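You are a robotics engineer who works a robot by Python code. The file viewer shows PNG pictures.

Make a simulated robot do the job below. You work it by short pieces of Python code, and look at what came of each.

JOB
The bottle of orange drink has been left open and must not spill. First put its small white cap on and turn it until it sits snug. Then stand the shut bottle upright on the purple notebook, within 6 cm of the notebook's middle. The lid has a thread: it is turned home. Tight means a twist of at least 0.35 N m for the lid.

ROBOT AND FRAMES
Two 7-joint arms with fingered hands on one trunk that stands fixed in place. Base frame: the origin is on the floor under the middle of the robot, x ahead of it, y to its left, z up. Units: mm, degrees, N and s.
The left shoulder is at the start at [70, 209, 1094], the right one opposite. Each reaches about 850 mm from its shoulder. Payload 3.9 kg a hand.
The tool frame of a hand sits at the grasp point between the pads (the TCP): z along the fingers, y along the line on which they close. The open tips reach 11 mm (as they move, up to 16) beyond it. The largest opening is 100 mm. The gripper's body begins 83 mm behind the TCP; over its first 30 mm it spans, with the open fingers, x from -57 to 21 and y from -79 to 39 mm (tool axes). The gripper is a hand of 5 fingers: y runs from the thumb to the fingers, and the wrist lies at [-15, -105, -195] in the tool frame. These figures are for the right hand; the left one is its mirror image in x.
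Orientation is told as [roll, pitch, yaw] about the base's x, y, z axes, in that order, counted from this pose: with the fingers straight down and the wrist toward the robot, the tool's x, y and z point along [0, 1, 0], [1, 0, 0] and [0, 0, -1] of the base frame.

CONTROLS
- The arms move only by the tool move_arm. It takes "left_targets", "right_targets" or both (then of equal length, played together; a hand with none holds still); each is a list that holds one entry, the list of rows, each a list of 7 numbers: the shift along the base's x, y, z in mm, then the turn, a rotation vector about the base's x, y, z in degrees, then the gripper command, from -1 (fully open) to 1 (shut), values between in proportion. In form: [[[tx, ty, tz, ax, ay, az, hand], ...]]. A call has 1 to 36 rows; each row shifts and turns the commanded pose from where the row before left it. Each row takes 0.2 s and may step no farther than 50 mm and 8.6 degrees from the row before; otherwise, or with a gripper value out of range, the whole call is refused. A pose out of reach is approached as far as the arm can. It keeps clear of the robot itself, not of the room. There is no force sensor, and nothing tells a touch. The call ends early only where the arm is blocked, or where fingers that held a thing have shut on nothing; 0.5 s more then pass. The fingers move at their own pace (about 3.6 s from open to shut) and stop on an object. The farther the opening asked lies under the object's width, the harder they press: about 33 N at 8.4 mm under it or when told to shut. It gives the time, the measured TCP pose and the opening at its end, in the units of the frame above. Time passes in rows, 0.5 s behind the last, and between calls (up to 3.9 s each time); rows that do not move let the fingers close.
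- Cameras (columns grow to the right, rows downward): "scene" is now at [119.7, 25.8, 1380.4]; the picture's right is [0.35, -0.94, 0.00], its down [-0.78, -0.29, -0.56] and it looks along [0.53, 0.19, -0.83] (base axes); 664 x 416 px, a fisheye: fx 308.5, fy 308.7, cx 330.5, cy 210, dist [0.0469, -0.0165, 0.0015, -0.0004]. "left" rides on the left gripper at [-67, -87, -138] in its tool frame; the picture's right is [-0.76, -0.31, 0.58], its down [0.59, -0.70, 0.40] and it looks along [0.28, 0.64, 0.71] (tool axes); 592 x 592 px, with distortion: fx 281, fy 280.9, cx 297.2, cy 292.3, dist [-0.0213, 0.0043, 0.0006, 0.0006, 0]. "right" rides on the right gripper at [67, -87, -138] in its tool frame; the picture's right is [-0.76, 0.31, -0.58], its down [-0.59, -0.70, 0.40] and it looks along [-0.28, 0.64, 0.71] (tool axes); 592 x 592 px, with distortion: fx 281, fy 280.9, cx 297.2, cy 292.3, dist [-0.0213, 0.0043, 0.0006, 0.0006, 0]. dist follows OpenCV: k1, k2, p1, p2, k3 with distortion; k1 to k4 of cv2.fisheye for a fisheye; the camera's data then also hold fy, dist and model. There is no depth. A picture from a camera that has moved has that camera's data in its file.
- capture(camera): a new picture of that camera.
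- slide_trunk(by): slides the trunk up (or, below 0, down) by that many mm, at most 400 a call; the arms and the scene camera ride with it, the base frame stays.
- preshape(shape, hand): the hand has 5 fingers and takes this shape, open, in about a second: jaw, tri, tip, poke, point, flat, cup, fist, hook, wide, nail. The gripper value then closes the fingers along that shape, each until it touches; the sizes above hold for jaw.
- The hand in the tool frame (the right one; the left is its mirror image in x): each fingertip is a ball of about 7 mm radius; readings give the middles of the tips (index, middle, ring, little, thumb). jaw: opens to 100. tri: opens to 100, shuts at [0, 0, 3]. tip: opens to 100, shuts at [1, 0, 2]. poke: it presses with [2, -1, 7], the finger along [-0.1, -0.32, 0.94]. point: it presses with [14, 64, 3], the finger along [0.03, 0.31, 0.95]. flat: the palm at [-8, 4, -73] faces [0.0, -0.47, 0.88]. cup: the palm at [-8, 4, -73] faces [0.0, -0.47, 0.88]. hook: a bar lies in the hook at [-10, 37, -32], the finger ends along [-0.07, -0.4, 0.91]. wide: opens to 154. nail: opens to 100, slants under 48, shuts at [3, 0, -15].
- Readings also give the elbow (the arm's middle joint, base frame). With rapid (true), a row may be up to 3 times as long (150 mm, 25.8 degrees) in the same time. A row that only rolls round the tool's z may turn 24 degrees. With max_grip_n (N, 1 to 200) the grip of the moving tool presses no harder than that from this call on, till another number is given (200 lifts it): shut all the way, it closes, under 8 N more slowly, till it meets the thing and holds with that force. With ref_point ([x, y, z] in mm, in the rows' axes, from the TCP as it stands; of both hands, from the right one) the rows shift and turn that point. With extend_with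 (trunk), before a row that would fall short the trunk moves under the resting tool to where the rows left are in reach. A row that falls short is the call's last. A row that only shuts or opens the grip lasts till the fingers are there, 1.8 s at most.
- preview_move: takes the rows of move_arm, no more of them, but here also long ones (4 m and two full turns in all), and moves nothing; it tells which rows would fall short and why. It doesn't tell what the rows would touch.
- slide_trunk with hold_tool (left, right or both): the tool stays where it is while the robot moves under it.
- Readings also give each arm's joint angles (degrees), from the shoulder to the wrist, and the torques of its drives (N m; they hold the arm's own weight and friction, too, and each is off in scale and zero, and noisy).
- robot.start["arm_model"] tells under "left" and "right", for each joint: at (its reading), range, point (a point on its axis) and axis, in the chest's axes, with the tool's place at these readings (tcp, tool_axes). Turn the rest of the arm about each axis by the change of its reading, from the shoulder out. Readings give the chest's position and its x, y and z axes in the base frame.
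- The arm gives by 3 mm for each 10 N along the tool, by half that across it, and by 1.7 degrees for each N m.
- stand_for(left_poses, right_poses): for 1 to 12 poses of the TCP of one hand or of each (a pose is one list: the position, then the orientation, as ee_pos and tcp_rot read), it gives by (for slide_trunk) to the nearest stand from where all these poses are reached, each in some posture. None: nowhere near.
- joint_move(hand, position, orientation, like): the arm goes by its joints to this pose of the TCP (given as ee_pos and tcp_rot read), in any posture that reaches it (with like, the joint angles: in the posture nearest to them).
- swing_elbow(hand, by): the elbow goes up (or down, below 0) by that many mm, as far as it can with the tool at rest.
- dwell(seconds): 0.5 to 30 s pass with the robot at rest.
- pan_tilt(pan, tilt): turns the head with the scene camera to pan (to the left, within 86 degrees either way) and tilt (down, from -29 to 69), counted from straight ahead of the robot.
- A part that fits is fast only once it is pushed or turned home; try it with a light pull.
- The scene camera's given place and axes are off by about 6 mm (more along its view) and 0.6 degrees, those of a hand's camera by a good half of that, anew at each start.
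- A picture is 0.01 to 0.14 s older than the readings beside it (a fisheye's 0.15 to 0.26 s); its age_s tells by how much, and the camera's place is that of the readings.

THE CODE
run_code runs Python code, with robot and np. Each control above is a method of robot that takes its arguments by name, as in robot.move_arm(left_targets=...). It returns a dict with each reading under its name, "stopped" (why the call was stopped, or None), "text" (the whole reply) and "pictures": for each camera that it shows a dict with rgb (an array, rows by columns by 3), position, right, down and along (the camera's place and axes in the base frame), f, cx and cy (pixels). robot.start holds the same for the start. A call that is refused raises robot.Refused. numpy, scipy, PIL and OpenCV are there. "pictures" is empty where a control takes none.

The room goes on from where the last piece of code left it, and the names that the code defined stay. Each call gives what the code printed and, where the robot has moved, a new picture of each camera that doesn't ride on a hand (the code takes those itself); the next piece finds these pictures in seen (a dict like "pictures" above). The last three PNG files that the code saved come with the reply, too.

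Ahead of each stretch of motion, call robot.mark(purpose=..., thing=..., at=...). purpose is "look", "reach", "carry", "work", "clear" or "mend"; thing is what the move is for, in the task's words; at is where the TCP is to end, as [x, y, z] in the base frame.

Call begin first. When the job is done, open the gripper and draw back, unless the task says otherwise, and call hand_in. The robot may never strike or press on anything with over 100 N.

Request:
begin()

```text
The code runs in /workdir/runs/start0.
time_s: 0.0
left_ee_pos: [473.7, 366.0, 955.2]
left_tcp_rot: [0.0, 0.0, 9.1]
left_opening: 99.9
left_shape: jaw
left_fingertips: [[-6.3, 54.1, 0.2], [10.8, 56.9, 4.3], [28.3, 57.2, 0.4], [43.1, 53.9, -20.1], [-0.5, -57.4, 3.0]]
left_joint angles: [156.2, -17.9, -38.8, 125.8, -103.8, 42.0, 83.0]
left_joint torques: [9.96, -2.04, -4.99, -7.17, 0.46, 0.14, -0.04]
left_elbow: [201.7, 139.6, 1340.1]
right_ee_pos: [479.5, -138.0, 990.0]
right_tcp_rot: [0.0, -0.1, 9.4]
right_opening: 99.5
right_shape: jaw
right_fingertips: [[6.4, 55.3, -0.4], [-10.9, 56.7, 4.4], [-28.2, 56.5, 0.3], [-43.1, 53.1, -20.7], [0.1, -58.1, 2.8]]
right_joint angles: [146.9, 57.8, 47.2, 129.5, 65.4, 68.8, -137.9]
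right_joint torques: [11.59, -4.48, 6.87, -4.14, -0.56, -0.55, 0.11]
right_elbow: [180.6, -445.2, 1225.7]
trunk travel left (down, up): [-736.0, 104.0]
chest position: [0.5, -0.5, 1093.9]
chest axes: [[1.0, 0.0, 0.0], [0.0, 1.0, 0.0], [0.0, 0.0, 1.0]]
head pan, tilt: [20.3, 55.9]
at 0 s; pictures: scene
```

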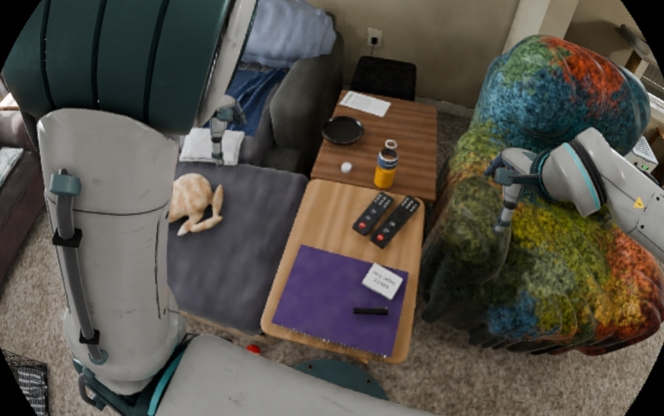

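```python
from PIL import Image
import json, cv2
s=robot.start
print({k:v for k,v in s.items() if k not in('pictures','text')})
def show(p,name,box=None,sc=2):
    im=Image.fromarray(p['rgb'])
    if box: im=im.crop(box)
    im=im.resize((int(im.width*sc),int(im.height*sc)),Image.BICUBIC)
    im.save(name)
p=s['pictures']['scene']; print({k:v for k,v in p.items() if k!='rgb'})
show(p,'a.png',(250,70,470,380),4)
S0=p
for c in('left','right'):
    r=robot.capture(camera=c); q=r['pictures'][c]; print({k:v for k,v in q.items() if k!='rgb'})
    show(q,c+'.png',None,1.6)
    globals()[c.upper()[0]+'0']=q
```

```text
{'stopped': None, 'time_s': 0.0, 'left_ee_pos': [473.7, 366.0, 955.2], 'left_tcp_rot': [0.0, 0.0, 9.1], 'left_opening': 99.9, 'left_shape': 'jaw', 'left_fingertips': [[-6.3, 54.1, 0.2], [10.8, 56.9, 4.3], [28.3, 57.2, 0.4], [43.1, 53.9, -20.1], [-0.5, -57.4, 3.0]], 'left_joint angles': [156.2, -17.9, -38.8, 125.8, -103.8, 42.0, 83.0], 'left_joint torques': [9.96, -2.04, -4.99, -7.17, 0.46, 0.14, -0.04], 'left_elbow': [201.7, 139.6, 1340.1], 'right_ee_pos': [479.5, -138.0, 990.0], 'right_tcp_rot': [0.0, -0.1, 9.4], 'right_opening': 99.5, 'right_shape': 'jaw', 'right_fingertips': [[6.4, 55.3, -0.4], [-10.9, 56.7, 4.4], [-28.2, 56.5, 0.3], [-43.1, 53.1, -20.7], [0.1, -58.1, 2.8]], 'right_joint angles': [146.9, 57.8, 47.2, 129.5, 65.4, 68.8, -137.9], 'right_joint torques': [11.59, -4.48, 6.87, -4.14, -0.56, -0.55, 0.11], 'right_elbow': [180.6, -445.2, 1225.7], 'trunk travel left (down, up)': [-736.0, 104.0], 'chest position': [0.5, -0.5, 1093.9], 'chest axes': [[1.0, 0.0, 0.0], [0.0, 1.0, 0.0], [0.0, 0.0, 1.0]], 'head pan, tilt': [20.3, 55.9], 'arm_model': {'left': {'at': [156.17, -17.9, -38.82, 125.76, -103.78, 41.97, 83.02], 'range': [[-66.0, 170.0], [-23.0, 147.0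], [-147.0, 147.0], [2.0, 144.0], [-164.0, 164.0], [-164.0, 164.0], [-172.0, 172.0]], 'point': [[70.0, 139.5, 0.0], [70.0, 208.7, 0.0], [103.2, 182.2, 75.2], [204.2, 137.9, 246.7], [272.1, 212.4, 198.3], [367.6, 364.4, 56.0], [400.3, 369.7, 12.1]], 'axis': [[0.0, -1.0, 0.0], [-0.9147, 0.0, 0.404], [-0.3845, 0.3074, -0.8705], [-0.4767, 0.7414, 0.4723], [-0.4168, -0.6637, 0.6212], [-0.9577, -0.2625, -0.1178], [-0.594, -0.0965, 0.7986]], 'slides': [False, False, False, False, False, False, False], 'tcp': [473.8, 366.5, -138.9], 'tool_axes': [[-0.1606, 0.987, -0.0002], [0.987, 0.1606, 0.0], [0.0, -0.0002, -1.0]]}, 'right': {'at': [146.95, 57.79, 47.24, 129.5, 65.39, 68.75, -137.87], 'range': [[-66.0, 170.0], [-23.0, 147.0], [-147.0, 147.0], [2.0, 144.0], [-164.0, 164.0], [-164.0, 164.0], [-172.0, 172.0]], 'point': [[70.0, -139.5, 0.0], [70.0, -208.7, 0.0], [95.1, -281.9, 38.6], [180.7, -440.9, 133.2], [260.1, -362.3, 128.1], [378.2, -169.9, 89.6], [410.9, -164.6, 45.7]], 'axis': [[0.0, -1.0, 0.0], [0.8382, 0.0, -0.5454], [0.2907, -0.8461, 0.4468], [-0.3021, 0.3619, 0.8819], [0.5157, 0.8401, -0.1681], [-0.2643, 0.6078, -0.7488], [0.5937, 0.097, -0.7988]], 'slides': [False, False, False, False, False, False, False], 'tcp': [479.5, -138.1, -105.3], 'tool_axes': [[-0.1608, 0.987, 0.0003], [0.987, 0.1608, -0.0003], [-0.0003, 0.0003, -1.0]]}}}
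{'position': array([ 119.7,   25.8, 1380.4]), 'right': array([ 0.3472, -0.9378,  0.    ]), 'down': array([-0.777 , -0.2876, -0.56  ]), 'along': array([ 0.5251,  0.1944, -0.8285]), 'f': 308.5, 'cx': 330.5, 'cy': 210.0, 'fy': 308.7, 'dist': array([ 0.0469, -0.0165,  0.0015, -0.0004]), 'model': 'fisheye', 'age_s': 0.222}
{'position': array([ 399.6,  284.3, 1093. ]), 'right': array([-0.1798, -0.7962, -0.5776]), 'down': array([-0.7881,  0.468 , -0.3998]), 'along': array([ 0.5887,  0.3834, -0.7116]), 'f': 281.0, 'cx': 297.2, 'cy': 292.3, 'fy': 280.9, 'dist': array([-0.0213,  0.0043,  0.0006,  0.0006,  0.    ]), 'model': 'radial', 'age_s': 0.126}
{'position': array([ 383.9,  -86.4, 1125.2]), 'right': array([ 0.4261, -0.6983,  0.5751]), 'down': array([-0.5997, -0.694 , -0.3983]), 'along': array([ 0.6773, -0.1751, -0.7145]), 'f': 281.0, 'cx': 297.2, 'cy': 292.3, 'fy': 280.9, 'dist': array([-0.0213,  0.0043,  0.0006,  0.0006,  0.    ]), 'model': 'radial', 'age_s': 0.108}
at 0 s; pictures: a.png, left.png, right.png
```

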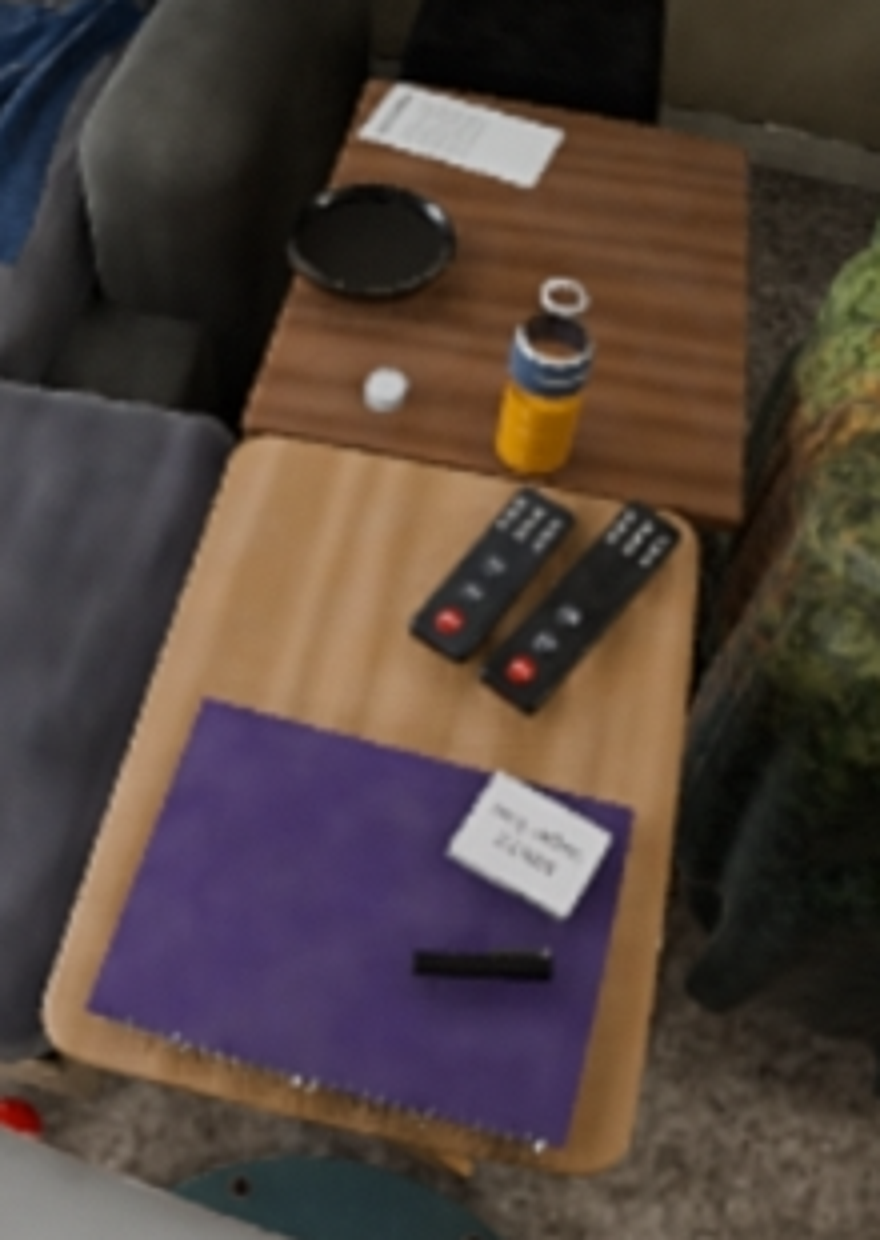

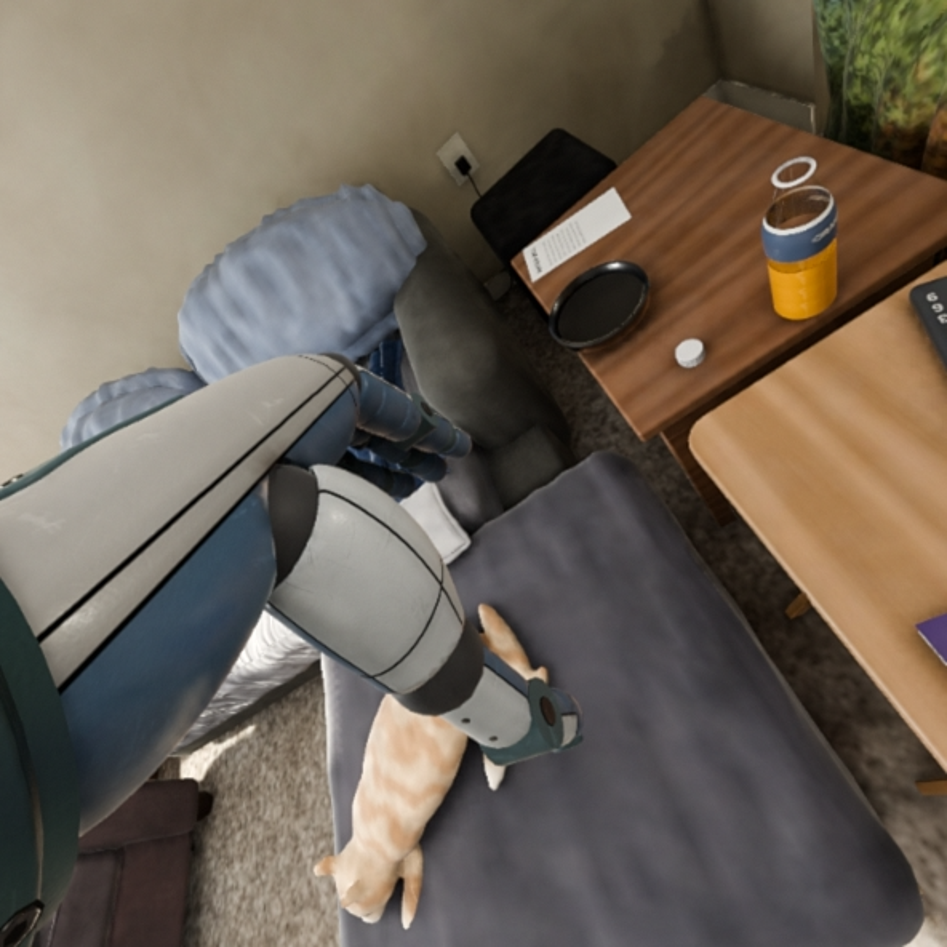

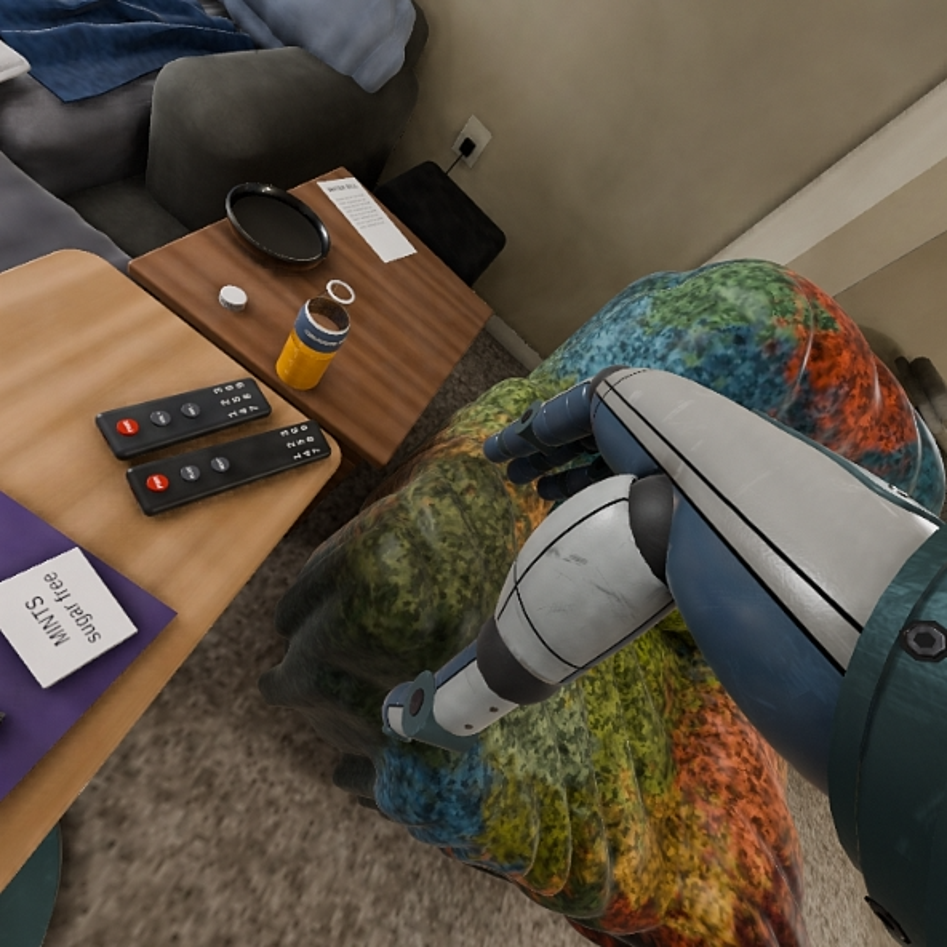

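```python
from PIL import ImageDraw
def K(p): return np.array([[p['f'],0,p['cx']],[0,p.get('fy',p['f']),p['cy']],[0,0,1.]])
def Rc(p): return np.array([p['right'],p['down'],p['along']]).T
def ray(p,u,v):
    pt=np.array([[[u,v]]],float)
    if p['model']=='fisheye': n=cv2.fisheye.undistortPoints(pt,K(p),np.array(p['dist']))[0,0]
    else: n=cv2.undistortPoints(pt,K(p),np.array(p['dist']))[0,0]
    d=Rc(p)@np.array([n[0],n[1],1]); return np.array(p['position']),d/np.linalg.norm(d)
def proj(p,X):
    X=np.atleast_2d(np.array(X,float)); c=(X-p['position'])@Rc(p)
    if p['model']=='fisheye': o=cv2.fisheye.projectPoints(c[None],np.zeros(3),np.zeros(3),K(p),np.array(p['dist']))[0]
    else: o=cv2.projectPoints(c,np.zeros(3),np.zeros(3),K(p),np.array(p['dist']))[0]
    return o.reshape(-1,2)
def tri(obs):
    A=np.zeros((3,3));b=np.zeros(3)
    for p,u,v in obs:
        o,d=ray(p,u,v);M=np.eye(3)-np.outer(d,d);A+=M;b+=M@o
    X=np.linalg.solve(A,b)
    return X.round(1),[ (proj(p,X)[0]-[u,v]).round(1).tolist() for p,u,v in obs]
def onz(p,u,v,z):
    o,d=ray(p,u,v);return (o+d*(z-o[2])/d[2]).round(1)
def zoom(p,name,box,sc=6,pts=None,step=10):
    im=Image.fromarray(p['rgb']).crop(box); im=im.resize((im.width*sc,im.height*sc),Image.BICUBIC)
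    d=ImageDraw.Draw(im)
    f=lambda u,v:((u-box[0]+.5)*sc,(v-box[1]+.5)*sc)
    for u in range((box[0]//step+1)*step,box[2],step):
        x=f(u,0)[0]; d.line([x,0,x,7],fill=(0,255,255)); d.text((x-8,8),str(u),fill=(0,255,255))
    for v in range((box[1]//step+1)*step,box[3],step):
        y=f(0,v)[1]; d.line([0,y,7,y],fill=(0,255,255)); d.text((8,y-5),str(v),fill=(0,255,255))
    if pts is not None:
        for u,v in proj(p,pts):
            x,y=f(u,v); d.ellipse([x-1,y-1,x+1,y+1],fill=(0,255,0))
    im.save(name)
zoom(L0,'a.png',(395,85,545,245),6)
zoom(R0,'b.png',(120,155,240,255),8)
zoom(S0,'c.png',(325,125,425,205),10)
```

```text
at 0 s; pictures: a.png, b.png, c.png
```

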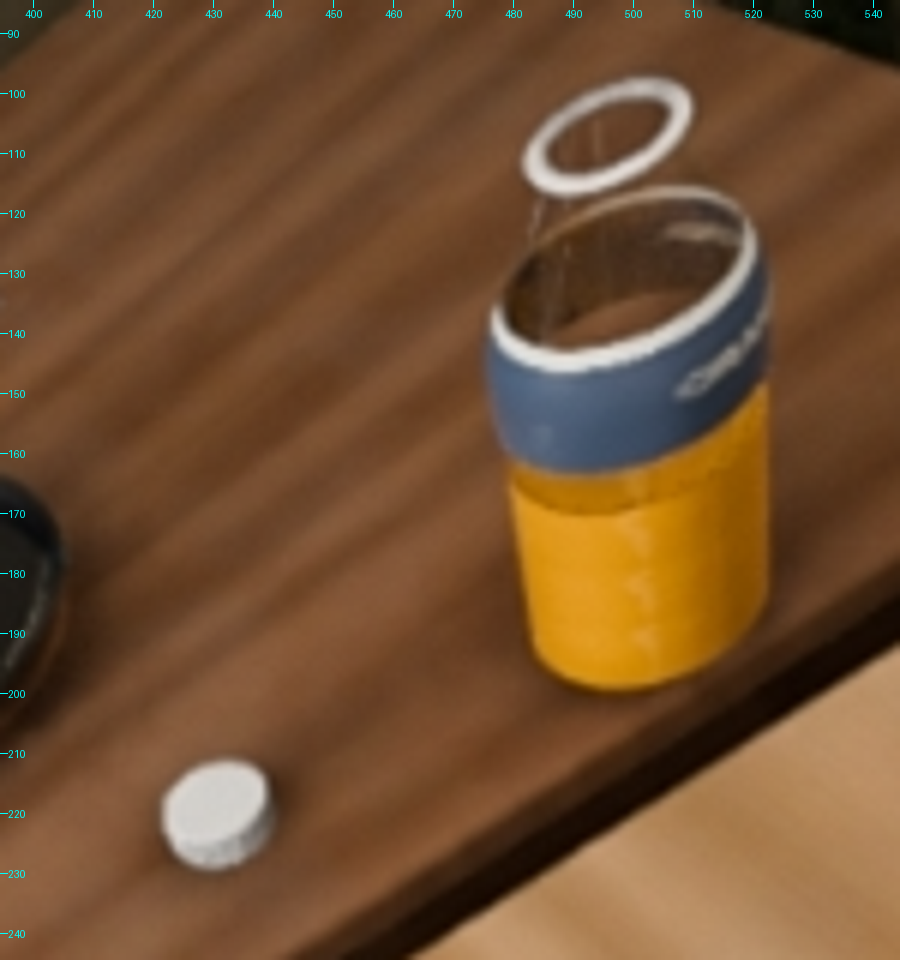

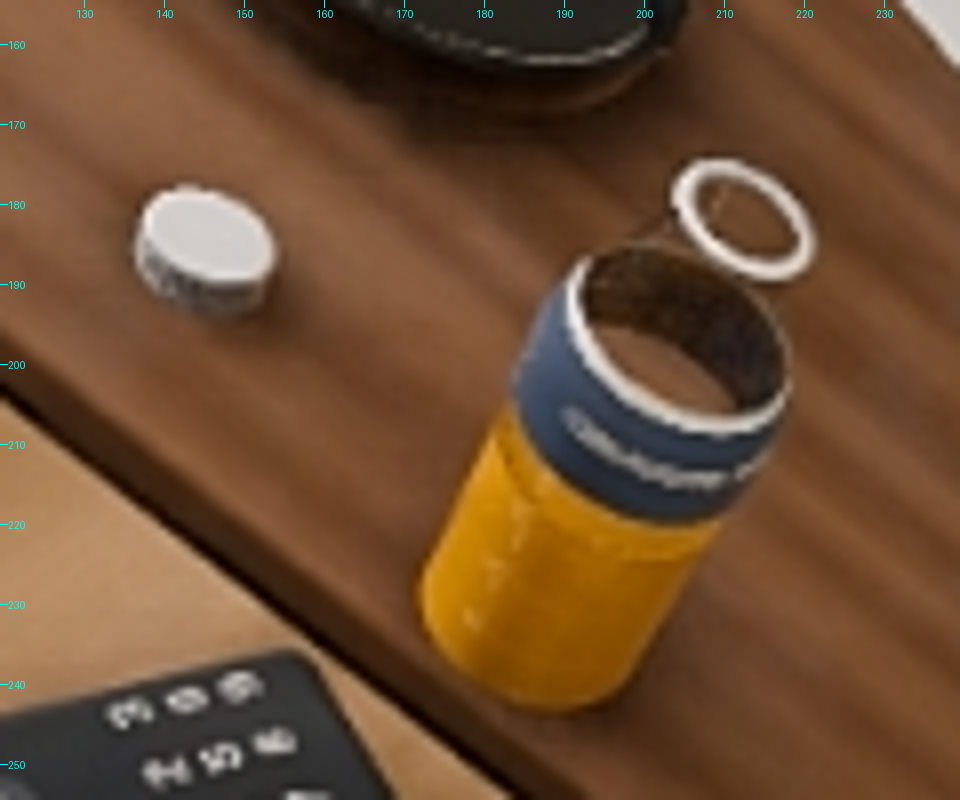

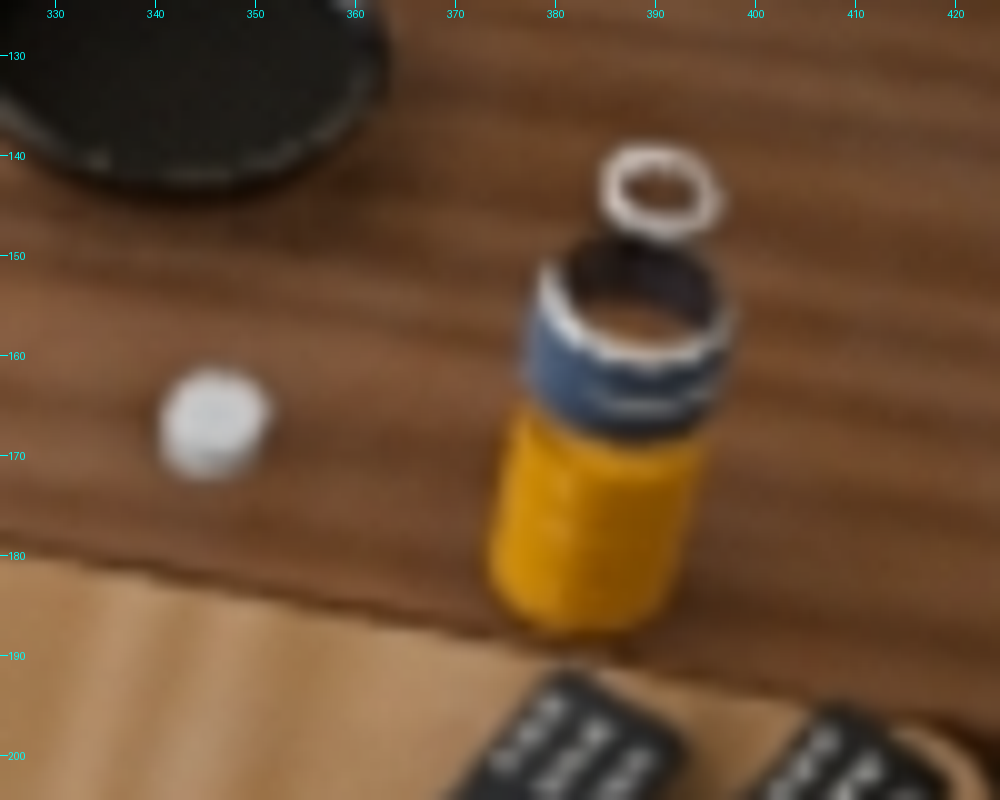

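```python
print('ring',tri([(L0,495.8,107.2),(R0,212.4,182),(S0,390.5,143.6)]), tri([(L0,495.8,107.2),(R0,212.4,182)]))
print('labeltop',tri([(L0,498.5,130),(R0,204.2,196.3),(S0,388.2,154)]))
print('captop',tri([(L0,430.5,218.3),(R0,145.4,183.8),(S0,346.2,165.7)]),tri([(L0,430.5,218.3),(R0,145.4,183.8)]))
k=1.6
f=lambda a,b:((a+.5)/k-.5,(b+.5)/k-.5)
g=lambda a,b:((a+.5)/4-.5+250,(b+.5)/4-.5+70)
print('tableNL',tri([(L0,*f(642,437)),(R0,*f(129,262)),(S0,*g(243,428))]))
print('tableFL',tri([(L0,*f(511,261)),(R0,*f(343,167)),(S0,*g(368,80))]))
print('tableFR',tri([(L0,*f(703,95)),(R0,*f(493,310)),(S0,*g(748,147))]))
print('tableNR',tri([(R0,*f(384,463)),(S0,*g(742,527))]))
print('paper',tri([(L0,*f(631,217)),(R0,*f(387,262)),(S0,*g(533,187))]))
print('nb FL',tri([(L0,*f(917,626)),(S0,*g(205,699))]))
print('nb FR',tri([(R0,*f(177,613)),(S0,*g(634,808))]))
print('red1',tri([(R0,*f(127,427)),(S0,*g(449,622))]))
print('red2',tri([(R0,*f(157,483)),(S0,*g(521,669))]))
print('mints',tri([(R0,*f(136,630)),(S0,*g(612,836))]),tri([(R0,*f(77,547)),(S0,*g(498,771))]))
```

```text
ring (array([801.6,  82.5, 744. ]), [[-1.8, 1.1], [0.3, -4.3], [1.7, 2.6]]) (array([801.9,  78.7, 739.6]), [[1.0, 1.8], [1.0, -1.2]])
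labeltop (array([798.6,  82.7, 703.6]), [[-1.4, 1.3], [0.1, -4.1], [1.7, 2.3]])
captop (array([812.2, 217.5, 582.5]), [[-1.4, 0.8], [-0.4, -3.4], [1.8, 2.0]]) (array([813.1, 213.9, 577.2]), [[0.6, 1.0], [0.8, -0.8]])
tableNL (array([744.5, 322.4, 558.9]), [[-2.5, 0.4], [-2.1, -2.4], [2.5, 1.5]])
tableFL (array([1278.4,  388.9,  558. ]), [[-1.8, 1.3], [0.2, -3.4], [2.3, 2.2]])
tableFR (array([1304.6,  -40.4,  572.8]), [[-1.2, 0.1], [1.1, -2.1], [0.5, 2.3]])
tableNR (array([ 790.3, -102.1,  564.2]), [[0.1, -0.8], [0.2, 0.5]])
paper (array([1147.4,  166.6,  564.8]), [[-1.4, 0.5], [0.0, -2.4], [1.5, 1.9]])
nb FL (array([432.9, 218.4, 695.5]), [[-0.5, 2.8], [1.0, -0.6]])
nb FR (array([456.9, -58.1, 677.2]), [[-0.9, -2.9], [1.1, 1.1]])
red1 (array([547.1,  92.7, 672.7]), [[0.5, -3.2], [0.6, 1.7]])
red2 (array([525.5,  36.2, 678.5]), [[0.0, -3.7], [0.9, 1.8]])
mints (array([429.7, -47.6, 688. ]), [[-0.8, -2.6], [0.9, 1.0]]) (array([450. ,  30.1, 681.3]), [[-0.4, -3.7], [1.0, 1.5]])
at 0 s; pictures: none, as the robot has not moved
```

```python
from scipy.spatial.transform import Rotation as Rot, Slerp
from scipy.optimize import least_squares
np.set_printoptions(suppress=True,precision=2,linewidth=160)
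AM=s['arm_model']
RB=np.array([[0,1,0],[1,0,0],[0,0,-1.]]).T
def rpy2R(r): return Rot.from_euler('xyz',r,degrees=True).as_matrix()@RB
def R2rpy(R): return Rot.from_matrix(R@RB.T).as_euler('xyz',degrees=True)
def rv(a,d): 
    a=np.array(a,float); return Rot.from_rotvec(a/np.linalg.norm(a)*np.radians(d)).as_matrix()
def rod(a,t):
    Kx=np.array([[0,-a[2],a[1]],[a[2],0,-a[0]],[-a[1],a[0],0]]);return np.eye(3)+np.sin(t)*Kx+(1-np.cos(t))*Kx@Kx
for h in AM:
    m=AM[h]; m['A']=np.array([np.array(a)/np.linalg.norm(a) for a in m['axis']]); m['P']=np.array(m['point'])
def fk(h,q,cz=0):
    m=AM[h];R=np.eye(3);t=np.zeros(3);P=[];A=[]
    for i in range(7):
        a=m['A'][i];p=m['P'][i]
        P.append(R@p+t);A.append(R@a)
        Ri=rod(a,np.radians(q[i]-m['at'][i]))
        t=R@(p-Ri@p)+t;R=R@Ri
    o=np.array([0,0,cz])
    return R@np.array(m['tcp'])+t+o,R@np.array(m['tool_axes']).T,np.array(P)+o,np.array(A)
for h in AM:
    p,R,P,A=fk(h,AM[h]['at'])
    print(h,'wrist in tool',R.T@(P[5]-p),'ax7',R.T@A[6], R2rpy(R))
    for e in (2,10,20,30,45,60,90):
        q=list(AM[h]['at']);q[3]=e;P=fk(h,q)[2];print(e,np.linalg.norm(P[5]-P[1]).round(1),end='; ')
    print()
for nm,uv in dict(FL=(243,437),FR=(697,515),NL=(42,1030),NR=(625,1175)).items(): print('tray',nm,onz(S0,*g(*uv),665))
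for nm,uv in dict(FL=(205,699),FR=(634,808),NL=(87,1010),NR=(568,1152),pen1=(414,964),pen2=(551,967),m1=(447,850),m2=(565,915)).items(): print('nb',nm,onz(S0,*g(*uv),678))
for nm,uv in dict(r1=(525,487),r2=(577,510),r3=(630,500),r4=(684,530)).items(): print('rem',nm,onz(S0,*g(*uv),680))
for nm,uv in dict(c=(372,240),near=(372,298)).items(): print('plate',nm,onz(S0,*g(*uv),580))
```

```text
left wrist in tool [  14.94 -105.16 -194.9 ] ax7 [-0.  -0.6 -0.8] [-0.01  0.    9.24]
2 625.9; 10 627.8; 20 625.8; 30 619.2; 45 600.4; 60 571.4; 90 485.1; 
right wrist in tool [ -15.04 -105.16 -194.88] ax7 [0.  0.6 0.8] [0.02 0.02 9.25]
2 625.9; 10 627.8; 20 625.9; 30 619.2; 45 600.4; 60 571.5; 90 485.1; 
tray FL [658.3 289.9 665. ]
tray FR [707.7 -50.6 665. ]
tray NL [206.9 233.2 665. ]
tray NR [ 242.  -109.5  665. ]
nb FL [438.5 225.  678. ]
nb FR [458.5 -54.6 678. ]
nb NL [226.4 210.1 678. ]
nb NR [243.  -72.5 678. ]
nb pen1 [319.7  44.1 678. ]
nb pen2 [343.9 -32.3 678. ]
nb m1 [393.9  47.9 678. ]
nb m2 [377.5 -31.4 678. ]
rem r1 [674.8  76.4 680. ]
rem r2 [668.1  35.7 680. ]
rem r3 [690.8   1.  680. ]
rem r4 [678.6 -42.2 680. ]
plate c [997.5 300.4 580. ]
plate near [919.7 273.9 580. ]
at 0 s; pictures: none, as the robot has not moved
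```

```python
def Rtool(yaw,tx=0,ty=0):
    # yaw about base z, then turns about the tool's own x and y
    return rv([0,0,1],yaw)@RB@rv([1,0,0],tx)@rv([0,1,0],ty)
WL=np.array([15,-105,-195.]);WR=np.array([-15,-105,-195.])
for tx in (0,-3,-5,-8,-12):
  for ty in (0,10,20,30):
    w=Rtool(0,tx,ty)@WL
    yaw=-np.degrees(np.arctan2(-w[1],-w[0]))
    R=Rtool(yaw,tx,ty)
    r=robot.stand_for(left_poses=[[813,214,572]+R2rpy(R).tolist()])
    print(tx,ty,round(yaw),R@WL,r.get('by'), r['text'][:100].replace('\n',' '))
def circ(c,r,n=40,R=np.eye(3)):
    t=np.linspace(0,2*np.pi,n,endpoint=False);return np.array(c)+np.c_[r*np.cos(t),r*np.sin(t),0*t]@R.T
pts=np.vstack([circ([813.1,213.9,577.2],19),circ([813.1,213.9,561],19),circ([801.9,78.7,739.6],19.5),circ([801.9,78.7,699],31),circ([801.9,78.7,561],31)])
zoom(L0,'a.png',(395,85,545,245),6,pts)
zoom(R0,'b.png',(120,155,240,255),8,pts)
```

```text
0 0 8 [-106.07   -0.    195.  ] None by: None
0 10 -10 [-106.72   -0.    194.64] None by: None
0 20 -27 [-117.44    0.    188.37] None by: None
0 30 -39 [-134.78    0.    176.37] None by: None
-3 0 7 [-116.04    0.    189.24] None by: None
-3 10 -9 [-116.62    0.    188.88] None by: None
-3 20 -25 [-126.2    -0.    182.62] None by: None
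-3 30 -37 [-141.98   -0.    170.64] None by: None
-5 0 7 [-122.52   -0.    185.11] None by: None
-5 10 -9 [-123.05   -0.    184.75] None by: None
-5 20 -23 [-131.95   -0.    178.5 ] None by: None
-5 30 -35 [-146.75    0.    166.55] None by: None
-8 0 7 [-131.97   -0.    178.49] None by: None
-8 10 -8 [-132.45   -0.    178.13] None by: None
-8 20 -22 [-140.42    0.    171.92] None by: None
-8 30 -33 [-153.82    0.    160.05] -300.0 by: -300.0
-12 0 6 [-144.03    0.    168.91] None by: None
-12 10 -8 [-144.44   -0.    168.56] None by: None
-12 20 -20 [-151.31    0.    162.42] -300.0 by: -300.0
-12 30 -31 [-163.     -0.    150.69] -300.0 by: -300.0
at 0 s; pictures: scene, a.png, b.png
```

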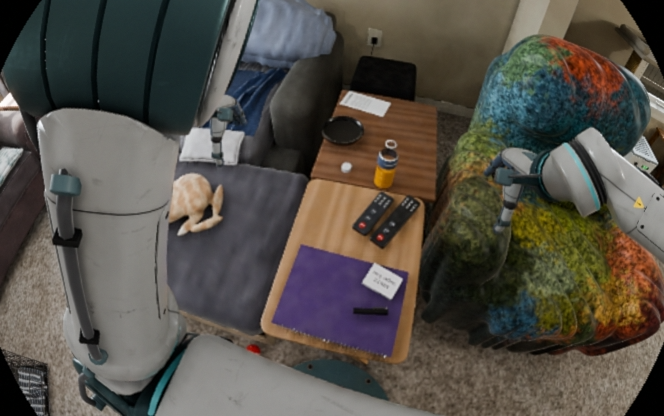

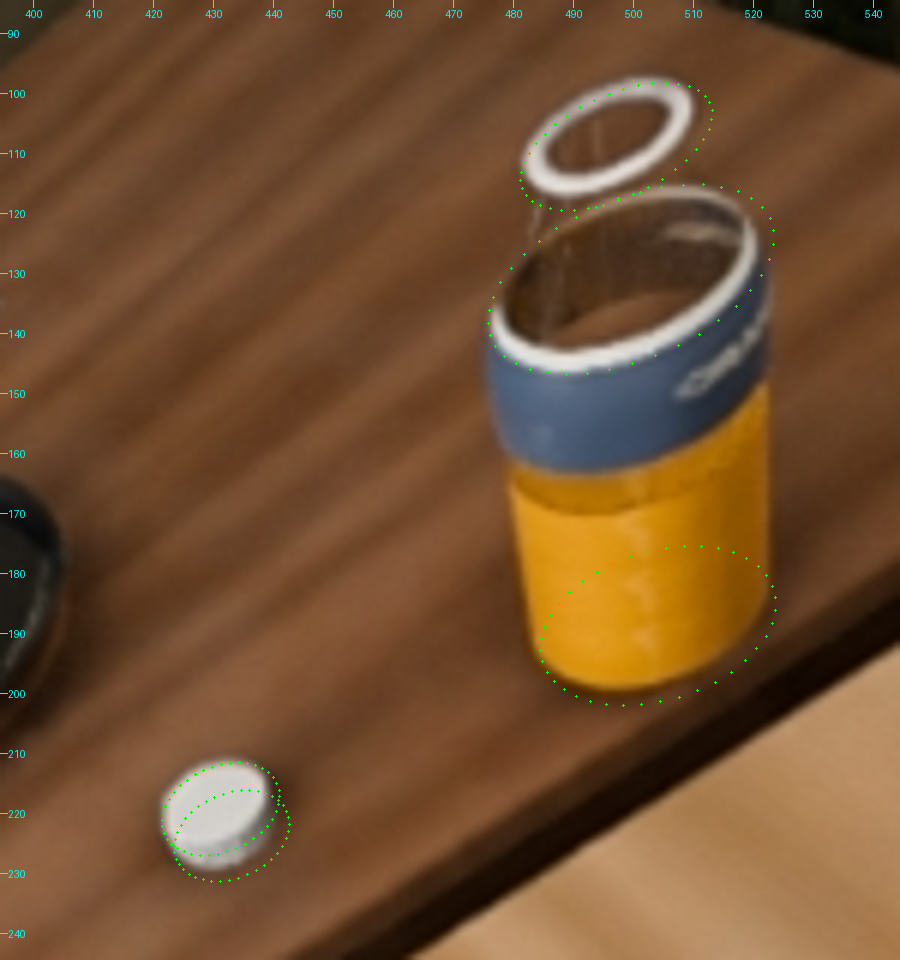

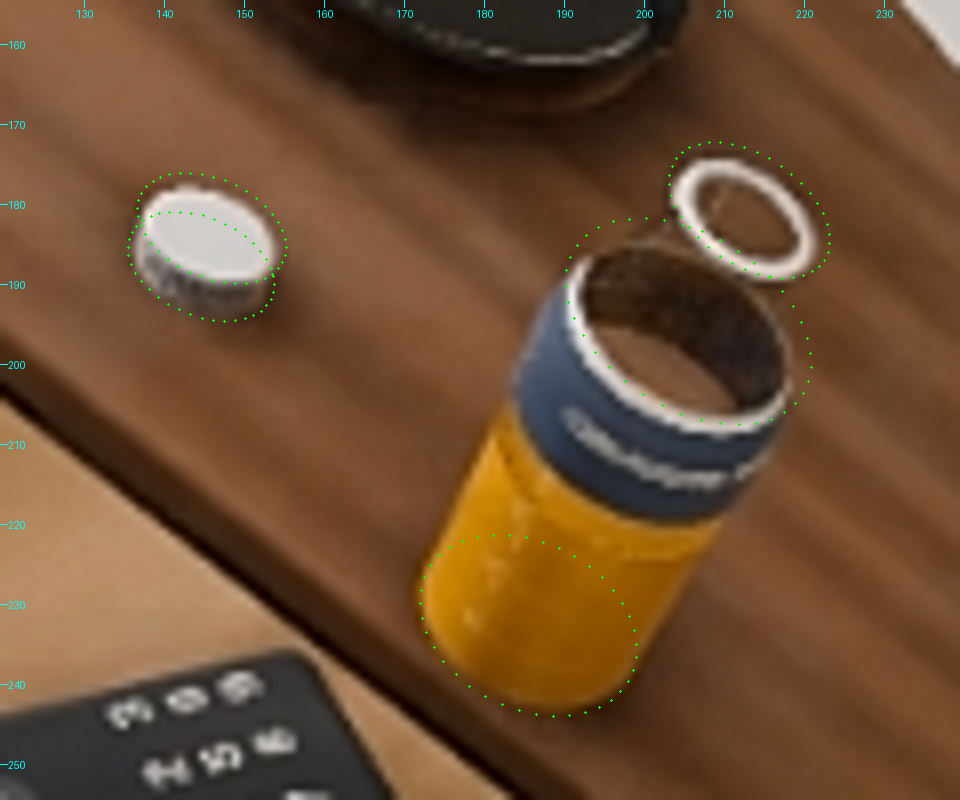

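```python
ST=dict(s)
def pose(h,r=None):
    r=r or ST
    return np.array(r[h+'_ee_pos'],float),rpy2R(r[h+'_tcp_rot'])
def row(p0,R0_,p1,R1,gr): return [*(np.array(p1)-p0).tolist(),*np.degrees(Rot.from_matrix(R1@R0_.T).as_rotvec()).tolist(),float(gr)]
p0,Ra=pose('left')
for tx,ty in ((0,10),(0,20),(-3,20),(-5,20),(-8,20),(-12,20)):
    w=Rtool(0,tx,ty)@WL
    yaw=-np.degrees(np.arctan2(-w[1],-w[0]))
    R=Rtool(yaw,tx,ty); P=np.array([813,214,572+320])
    r=robot.preview_move(left_targets=[[row(p0,Ra,P,R,-1)]])
    print(tx,ty,np.linalg.norm(P+R@WL-[70.5,208.2,1094]).round(1),r['text'][:600]);print()
print(r.keys())
```

```text
0 10 635.8 left hand would fall short: row 1 (row 1: the arm is stretched; short by 10.0 mm and 0.0 degrees; no clear posture reaches the last pose from here; it does with the tool turned by [17.0, -24.0, -4.0] degrees about the base axes; with extend_with the robot looks for a place from which the rows are in reach)
left fingertips at the last pose, as now bent (base frame): [[866.0, 199.0, 891.0], [871.0, 216.0, 890.0], [875.0, 231.0, 897.0], [873.0, 243.0, 921.0], [756.0, 225.0, 889.0]]

0 20 625.2 every row is in reach
left fingertips at the last pose, as now bent (base frame): [[860.0, 185.0, 890.0], [869.0, 200.0, 892.0], [877.0, 212.0, 902.0], [876.0, 220.0, 927.0], [762.0, 241.0, 889.0]]

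-3 20 616.6 every row is in reach
left fingertips at the last pose, as now bent (base frame): [[861.0, 187.0, 893.0], [870.0, 202.0, 895.0], [876.0, 215.0, 905.0], [874.0, 223.0, 930.0], [761.0, 239.0, 886.0]]

-5 20 611.0 every row is in reach
left fingertips at the last pose, as now bent (base frame): [[861.0, 187.0, 895.0], [870.0, 203.0, 897.0], [876.0, 216.0, 907.0], [873.0, 225.0, 931.0], [761.0, 238.0, 884.0]]

-8 20 602.9 every row is in reach
left fingertips at the last pose, as now bent (base frame): [[862.0, 189.0, 898.0], [870.0, 204.0, 900.0], [875.0, 218.0, 910.0], [871.0, 227.0, 934.0], [761.0, 237.0, 881.0]]

-12 20 592.5 every row is in reach
left fingertips at the last pose, as now bent (base frame): [[862.0, 190.0, 902.0], [870.0, 206.0, 904.0], [874.0, 220.0, 914.0], [867.0, 230.0, 937.0], [761.0, 235.0, 877.0]]

dict_keys(['stopped', 'text', 'every row is in reach', 'left fingertips at the last pose, as now bent (base frame)', 'pictures'])
at 0 s; pictures: scene
```

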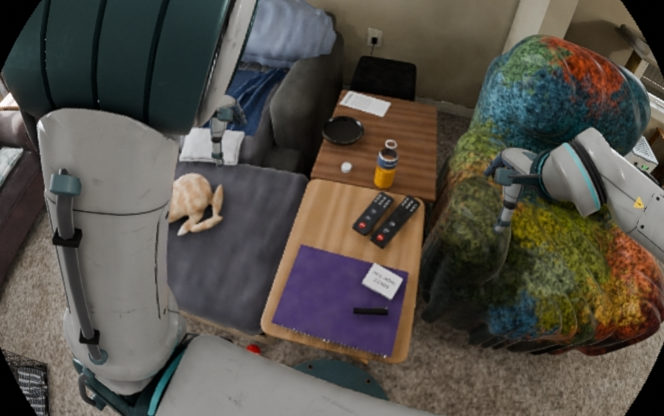

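```python
def ortho(p,xs,ys,z):
    X,Y=np.meshgrid(xs,ys,indexing='ij')
    uv=proj(p,np.c_[X.ravel(),Y.ravel(),np.full(X.size,z)]).reshape(*X.shape,2).astype(np.float32)
    return cv2.remap(p['rgb'],uv[...,0],uv[...,1],cv2.INTER_LINEAR)
def ncc(a,b,w):
    a=a.astype(np.float32);b=b.astype(np.float32);B=lambda x:cv2.blur(x,(w,w))
    ma,mb=B(a),B(b);return (B(a*b)-ma*mb).sum(-1)/np.sqrt(np.maximum((B(a*a)-ma*ma).sum(-1),10)*np.maximum((B(b*b)-mb*mb).sum(-1),10))
xs=np.arange(1000,150,-2.5);ys=np.arange(400,-500,-2.5);zs=np.arange(300,900,6)
C=np.array([ncc(ortho(S0,xs,ys,z),cv2.GaussianBlur(ortho(R0,xs,ys,z),(0,0),1),25) for z in zs])
Z=zs[C.argmax(0)];Q=C.max(0)
print('     ',' '.join('%4d'%y for y in ys[160::12]))
for i in range(0,len(xs),16): print('%4d '%xs[i],' '.join('%4d'%Z[i,j] if Q[i,j]>.75 else '   .' for j in range(160,len(ys),12)))
o=np.hstack([ortho(p,xs,ys,665) for p in (S0,R0,L0)]);Image.fromarray(o).resize((1620,510)).save('a.png')
show(S0,'b.png',None,2.2)
```

```text
0  -30  -60  -90 -120 -150 -180 -210 -240 -270 -300 -330 -360 -390 -420 -450 -480
1000   672    .    .  534  546  420  300    .    .    .    .    .  840    .    .    .    .
 960   678    .  870  528  546  438  318    .    .    .    .    .    .    .    .    .  726
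 920   708    .  894  516  510  366  360    .    .    .    .    .    .    .    .    .  732
 880     .    .    .  534  522  402  402    .    .    .    .    .    .    .    .  762  756
 840     .    .    .  552  546  426    .    .    .    .    .    .    .    .  798    .  828
 800     .    .    .    .  474  456    .    .    .    .    .    .    .    .    .  828  840
 760   300  420    .    .  528    .    .    .    .    .    .    .    .    .    .    .  846
 720   312  492    .    .    .    .  300    .    .    .    .    .    .    .    .  876  858
 680   366  534  612  618    .    .  300  300    .    .    .    .    .    .    .    .    .
 640   414  588  624  624    .  426  300  300  300  654  642  552    .    .    .    .    .
 600   510  636  630  630    .  678  342  336  708  672    .  546    .    .    .    .    .
 560   582  660  630  630    .  726  714  468  690  336    .    .    .    .    .    .  552
 520   630  630  636  642    .    .    .  492    .  408  504    .    .    .  336  528  534
 480     .  678  660  642    .    .    .    .    .    .    .  354    .    .    .    .    .
 440   690  690    .  630    .    .    .  408  420  420  414    .    .    .    .    .    .
 400   684  678  624  630    .    .    .    .    .    .    .    .    .    .    .    .  636
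 360   684  684    .  624    .    .    .    .    .    .    .    .    .    .    .    .    .
 320     .    .    .    .    .    .    .    .    .    .    .    .    .    .    .    .    .
 280     .    .    .    .    .    .    .    .    .    .    .    .    .    .    .    .    .
 240     .    .    .  300    .    .    .    .    .    .    .    .    .    .    .    .    .
 200     .    .    .    .    .    .    .    .    .    .    .    .    .    .    .    .    .
 160     .    .    .    .    .    .    .    .    .    .    .    .    .    .    .    .    .
at 0 s; pictures: a.png, b.png
```

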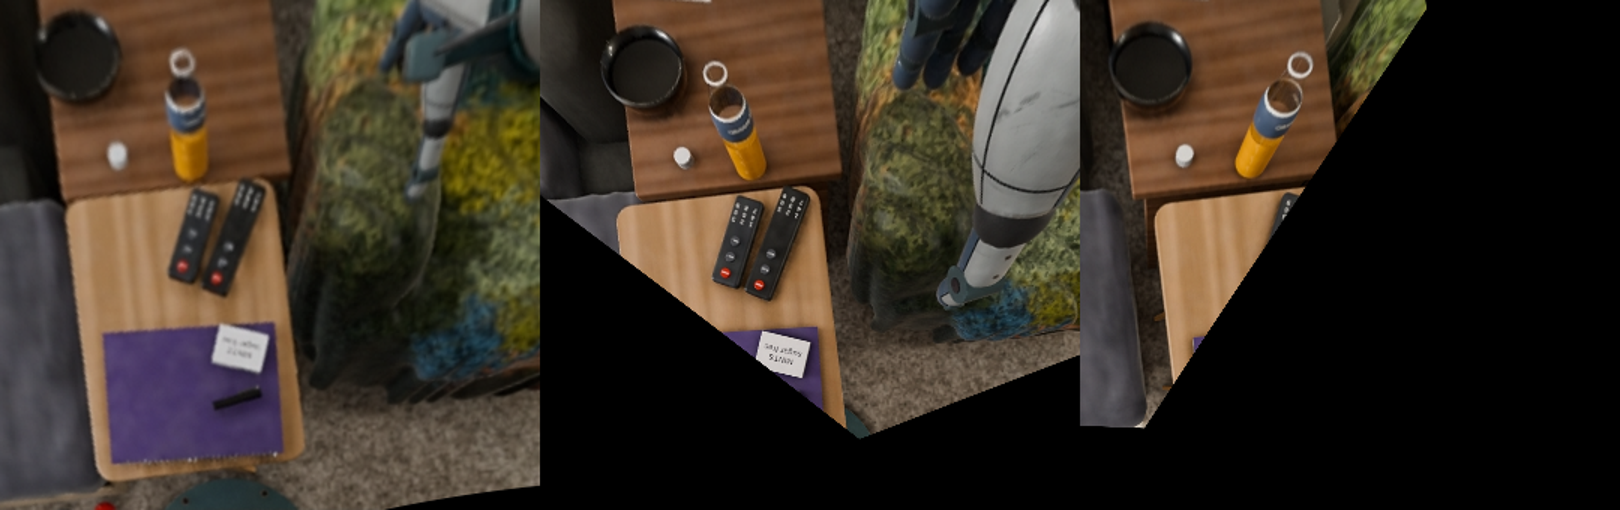

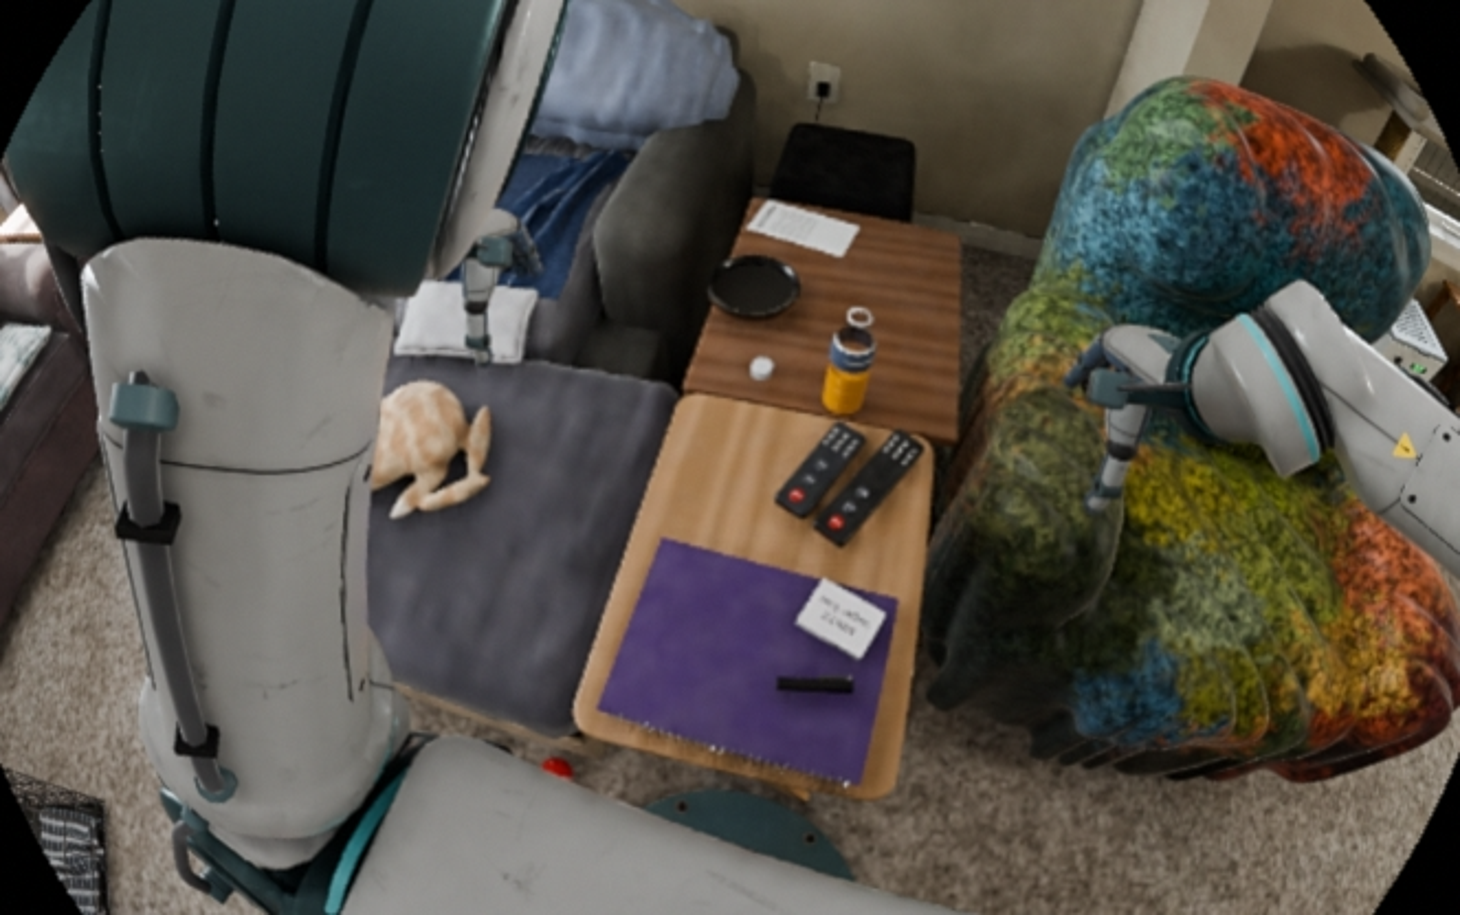

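```python
def ease(n):
    t=np.linspace(0,1,n+1)[1:]; return 0.35*t+0.65*(3*t*t-2*t**3)
def ang(Ra,Rb): return np.degrees(Rot.from_matrix(Rb@Ra.T).magnitude())
def nsteps(p0,Ra,p1,Rb,v=40,w=7.5): return int(max(1,np.ceil(1.33*max(np.linalg.norm(np.array(p1)-p0)/v,ang(Ra,Rb)/w))))
def seg(p0,Ra,p1,Rb,n):
    r=Rot.from_matrix(Rb@Ra.T).as_rotvec()
    return [(p0+(np.array(p1)-p0)*e,Rot.from_rotvec(r*e).as_matrix()@Ra) for e in ease(n)]
def rows(p0,Ra,path,gr):
    out=[];gs=gr if np.ndim(gr) else [gr]*len(path)
    for (p,R),g_ in zip(path,gs): out.append(row(p0,Ra,p,R,g_));p0,Ra=np.array(p,float),R
    return out
pl,Rl=pose('left');pr,Rr=pose('right')
RL1=Rtool(-17,-4,15);RR1=Rtool(-20,0,55)
DZ=300
gR=np.array([801,80,668.]);hR=gR-95*RR1[:,2]+[0,0,10]
gL=np.array([813,214,573.]);hL=gL+[-12,0,85]
print(hR,hL,'wrists',gR+RR1@WR,gL+RL1@WL,'cams',gR+RR1@[67,-87,-138],gL+RL1@[-67,-87,-138])
U=np.array([0,0,DZ])
for B,psi in (((400,80,900),110),((430,60,900),100),((360,80,900),120)):
  B=np.array(B,float)
  Lp=[(hL+U,RL1),(gL+U,RL1),(gL+U+[-100,0,150],RL1),(B+[0,0,40],RL1),(B,RL1)]+[(B,rv([0,0,1],-15*i)@RL1) for i in range(1,21)]
  RS=Rtool(psi-90,0,55)
  Rp=[(hR+U,RR1),(gR+U,RR1),(gR+U+[-100,0,0],RR1)]+[(B-[0,0,85],RS)]*22
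  r=robot.preview_move(left_targets=[rows(pl,Rl,Lp,0.3)],right_targets=[rows(pr,Rr,Rp,-0.2)])
  print(B,psi,r['text'][:900],'\n')
```

```text
[774.38   6.87 732.49] [801. 214. 658.] wrists [644.76 -42.27 767.56] [689.49 214.14 757.45] cams [693.73  39.64 802.04] [692.9  145.69 682.61]
[400.  80. 900.] 110 left hand would fall short: row 4, 5, 6, 7, 8, 15, 16, 17, 18, 19, 20, 21, 22, 23, 24, 25 (row 4: joint 1, 5 at its end (1 is at the shoulder); short by 163.0 mm and 0.0 degrees; another posture of the arm reaches the last pose; with extend_with the robot looks for a place from which the rows are in reach)
left fingertips at the last pose, as now bent (base frame): [[444.0, 114.0, 903.0], [434.0, 128.0, 903.0], [424.0, 139.0, 912.0], [413.0, 142.0, 935.0], [358.0, 42.0, 893.0]]
right fingertips at the last pose, as now bent (base frame): [[451.0, 102.0, 819.0], [455.0, 97.0, 803.0], [459.0, 84.0, 791.0], [464.0, 59.0, 791.0], [345.0, 62.0, 813.0]] 

[430.  60. 900.] 100 left hand would fall short: row 4, 5, 6, 7, 15, 16, 17, 18, 19, 20, 21, 22, 23, 24, 25 (row 4: joint 1 at its end (1 is at the shoulder); short by 137.0 mm and 0.0 degrees; another posture of the arm reaches the last pose; with extend_with the robot looks for a place from which the rows are in reach)
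left fingertips at the last pose, as now bent (base frame): [[474.0, 94.0, 903.0], [464.0, 108.0, 903.0], [454.0, 119.0, 912.0], [443.0, 122.0, 935.0], [388.0, 22.0, 893.0]]
right fingertips at the last pose, as now bent (base frame): [[484.0, 73.0, 819.0], [487.0, 67.0, 803.0], [489.0, 54.0, 791.0], [489.0, 28.0, 791.0], [373.0, 52.0, 813.0]] 

[360.  80. 900.] 120 left hand would fall short: row 4, 5, 6, 7, 8, 9, 10, 11, 15, 16, 17, 18, 19, 20, 21, 22, 23, 24, 25 (row 4: joint 1, 5 at its end (1 is at the shoulder); short by 207.0 mm and 0.0 degrees; another posture of the arm reaches the last pose; with extend_with the robot looks for a place from which the rows are in reach)
left fingertips at the last pose, as now bent (base frame): [[404.0, 114.0, 903.0], [394.0, 128.0, 903.0], [384.0, 139.0, 912.0], [373.0, 142.0, 935.0], [318.0, 42.0, 893.0]]
right fingertips at the last pose, as now bent (base frame): [[406.0, 110.0, 819.0], [411.0, 106.0, 803.0], [417.0, 94.0, 791.0], [427.0, 70.0, 791.0], [309.0, 53.0, 813.0]]
at 0 s; pictures: scene
```

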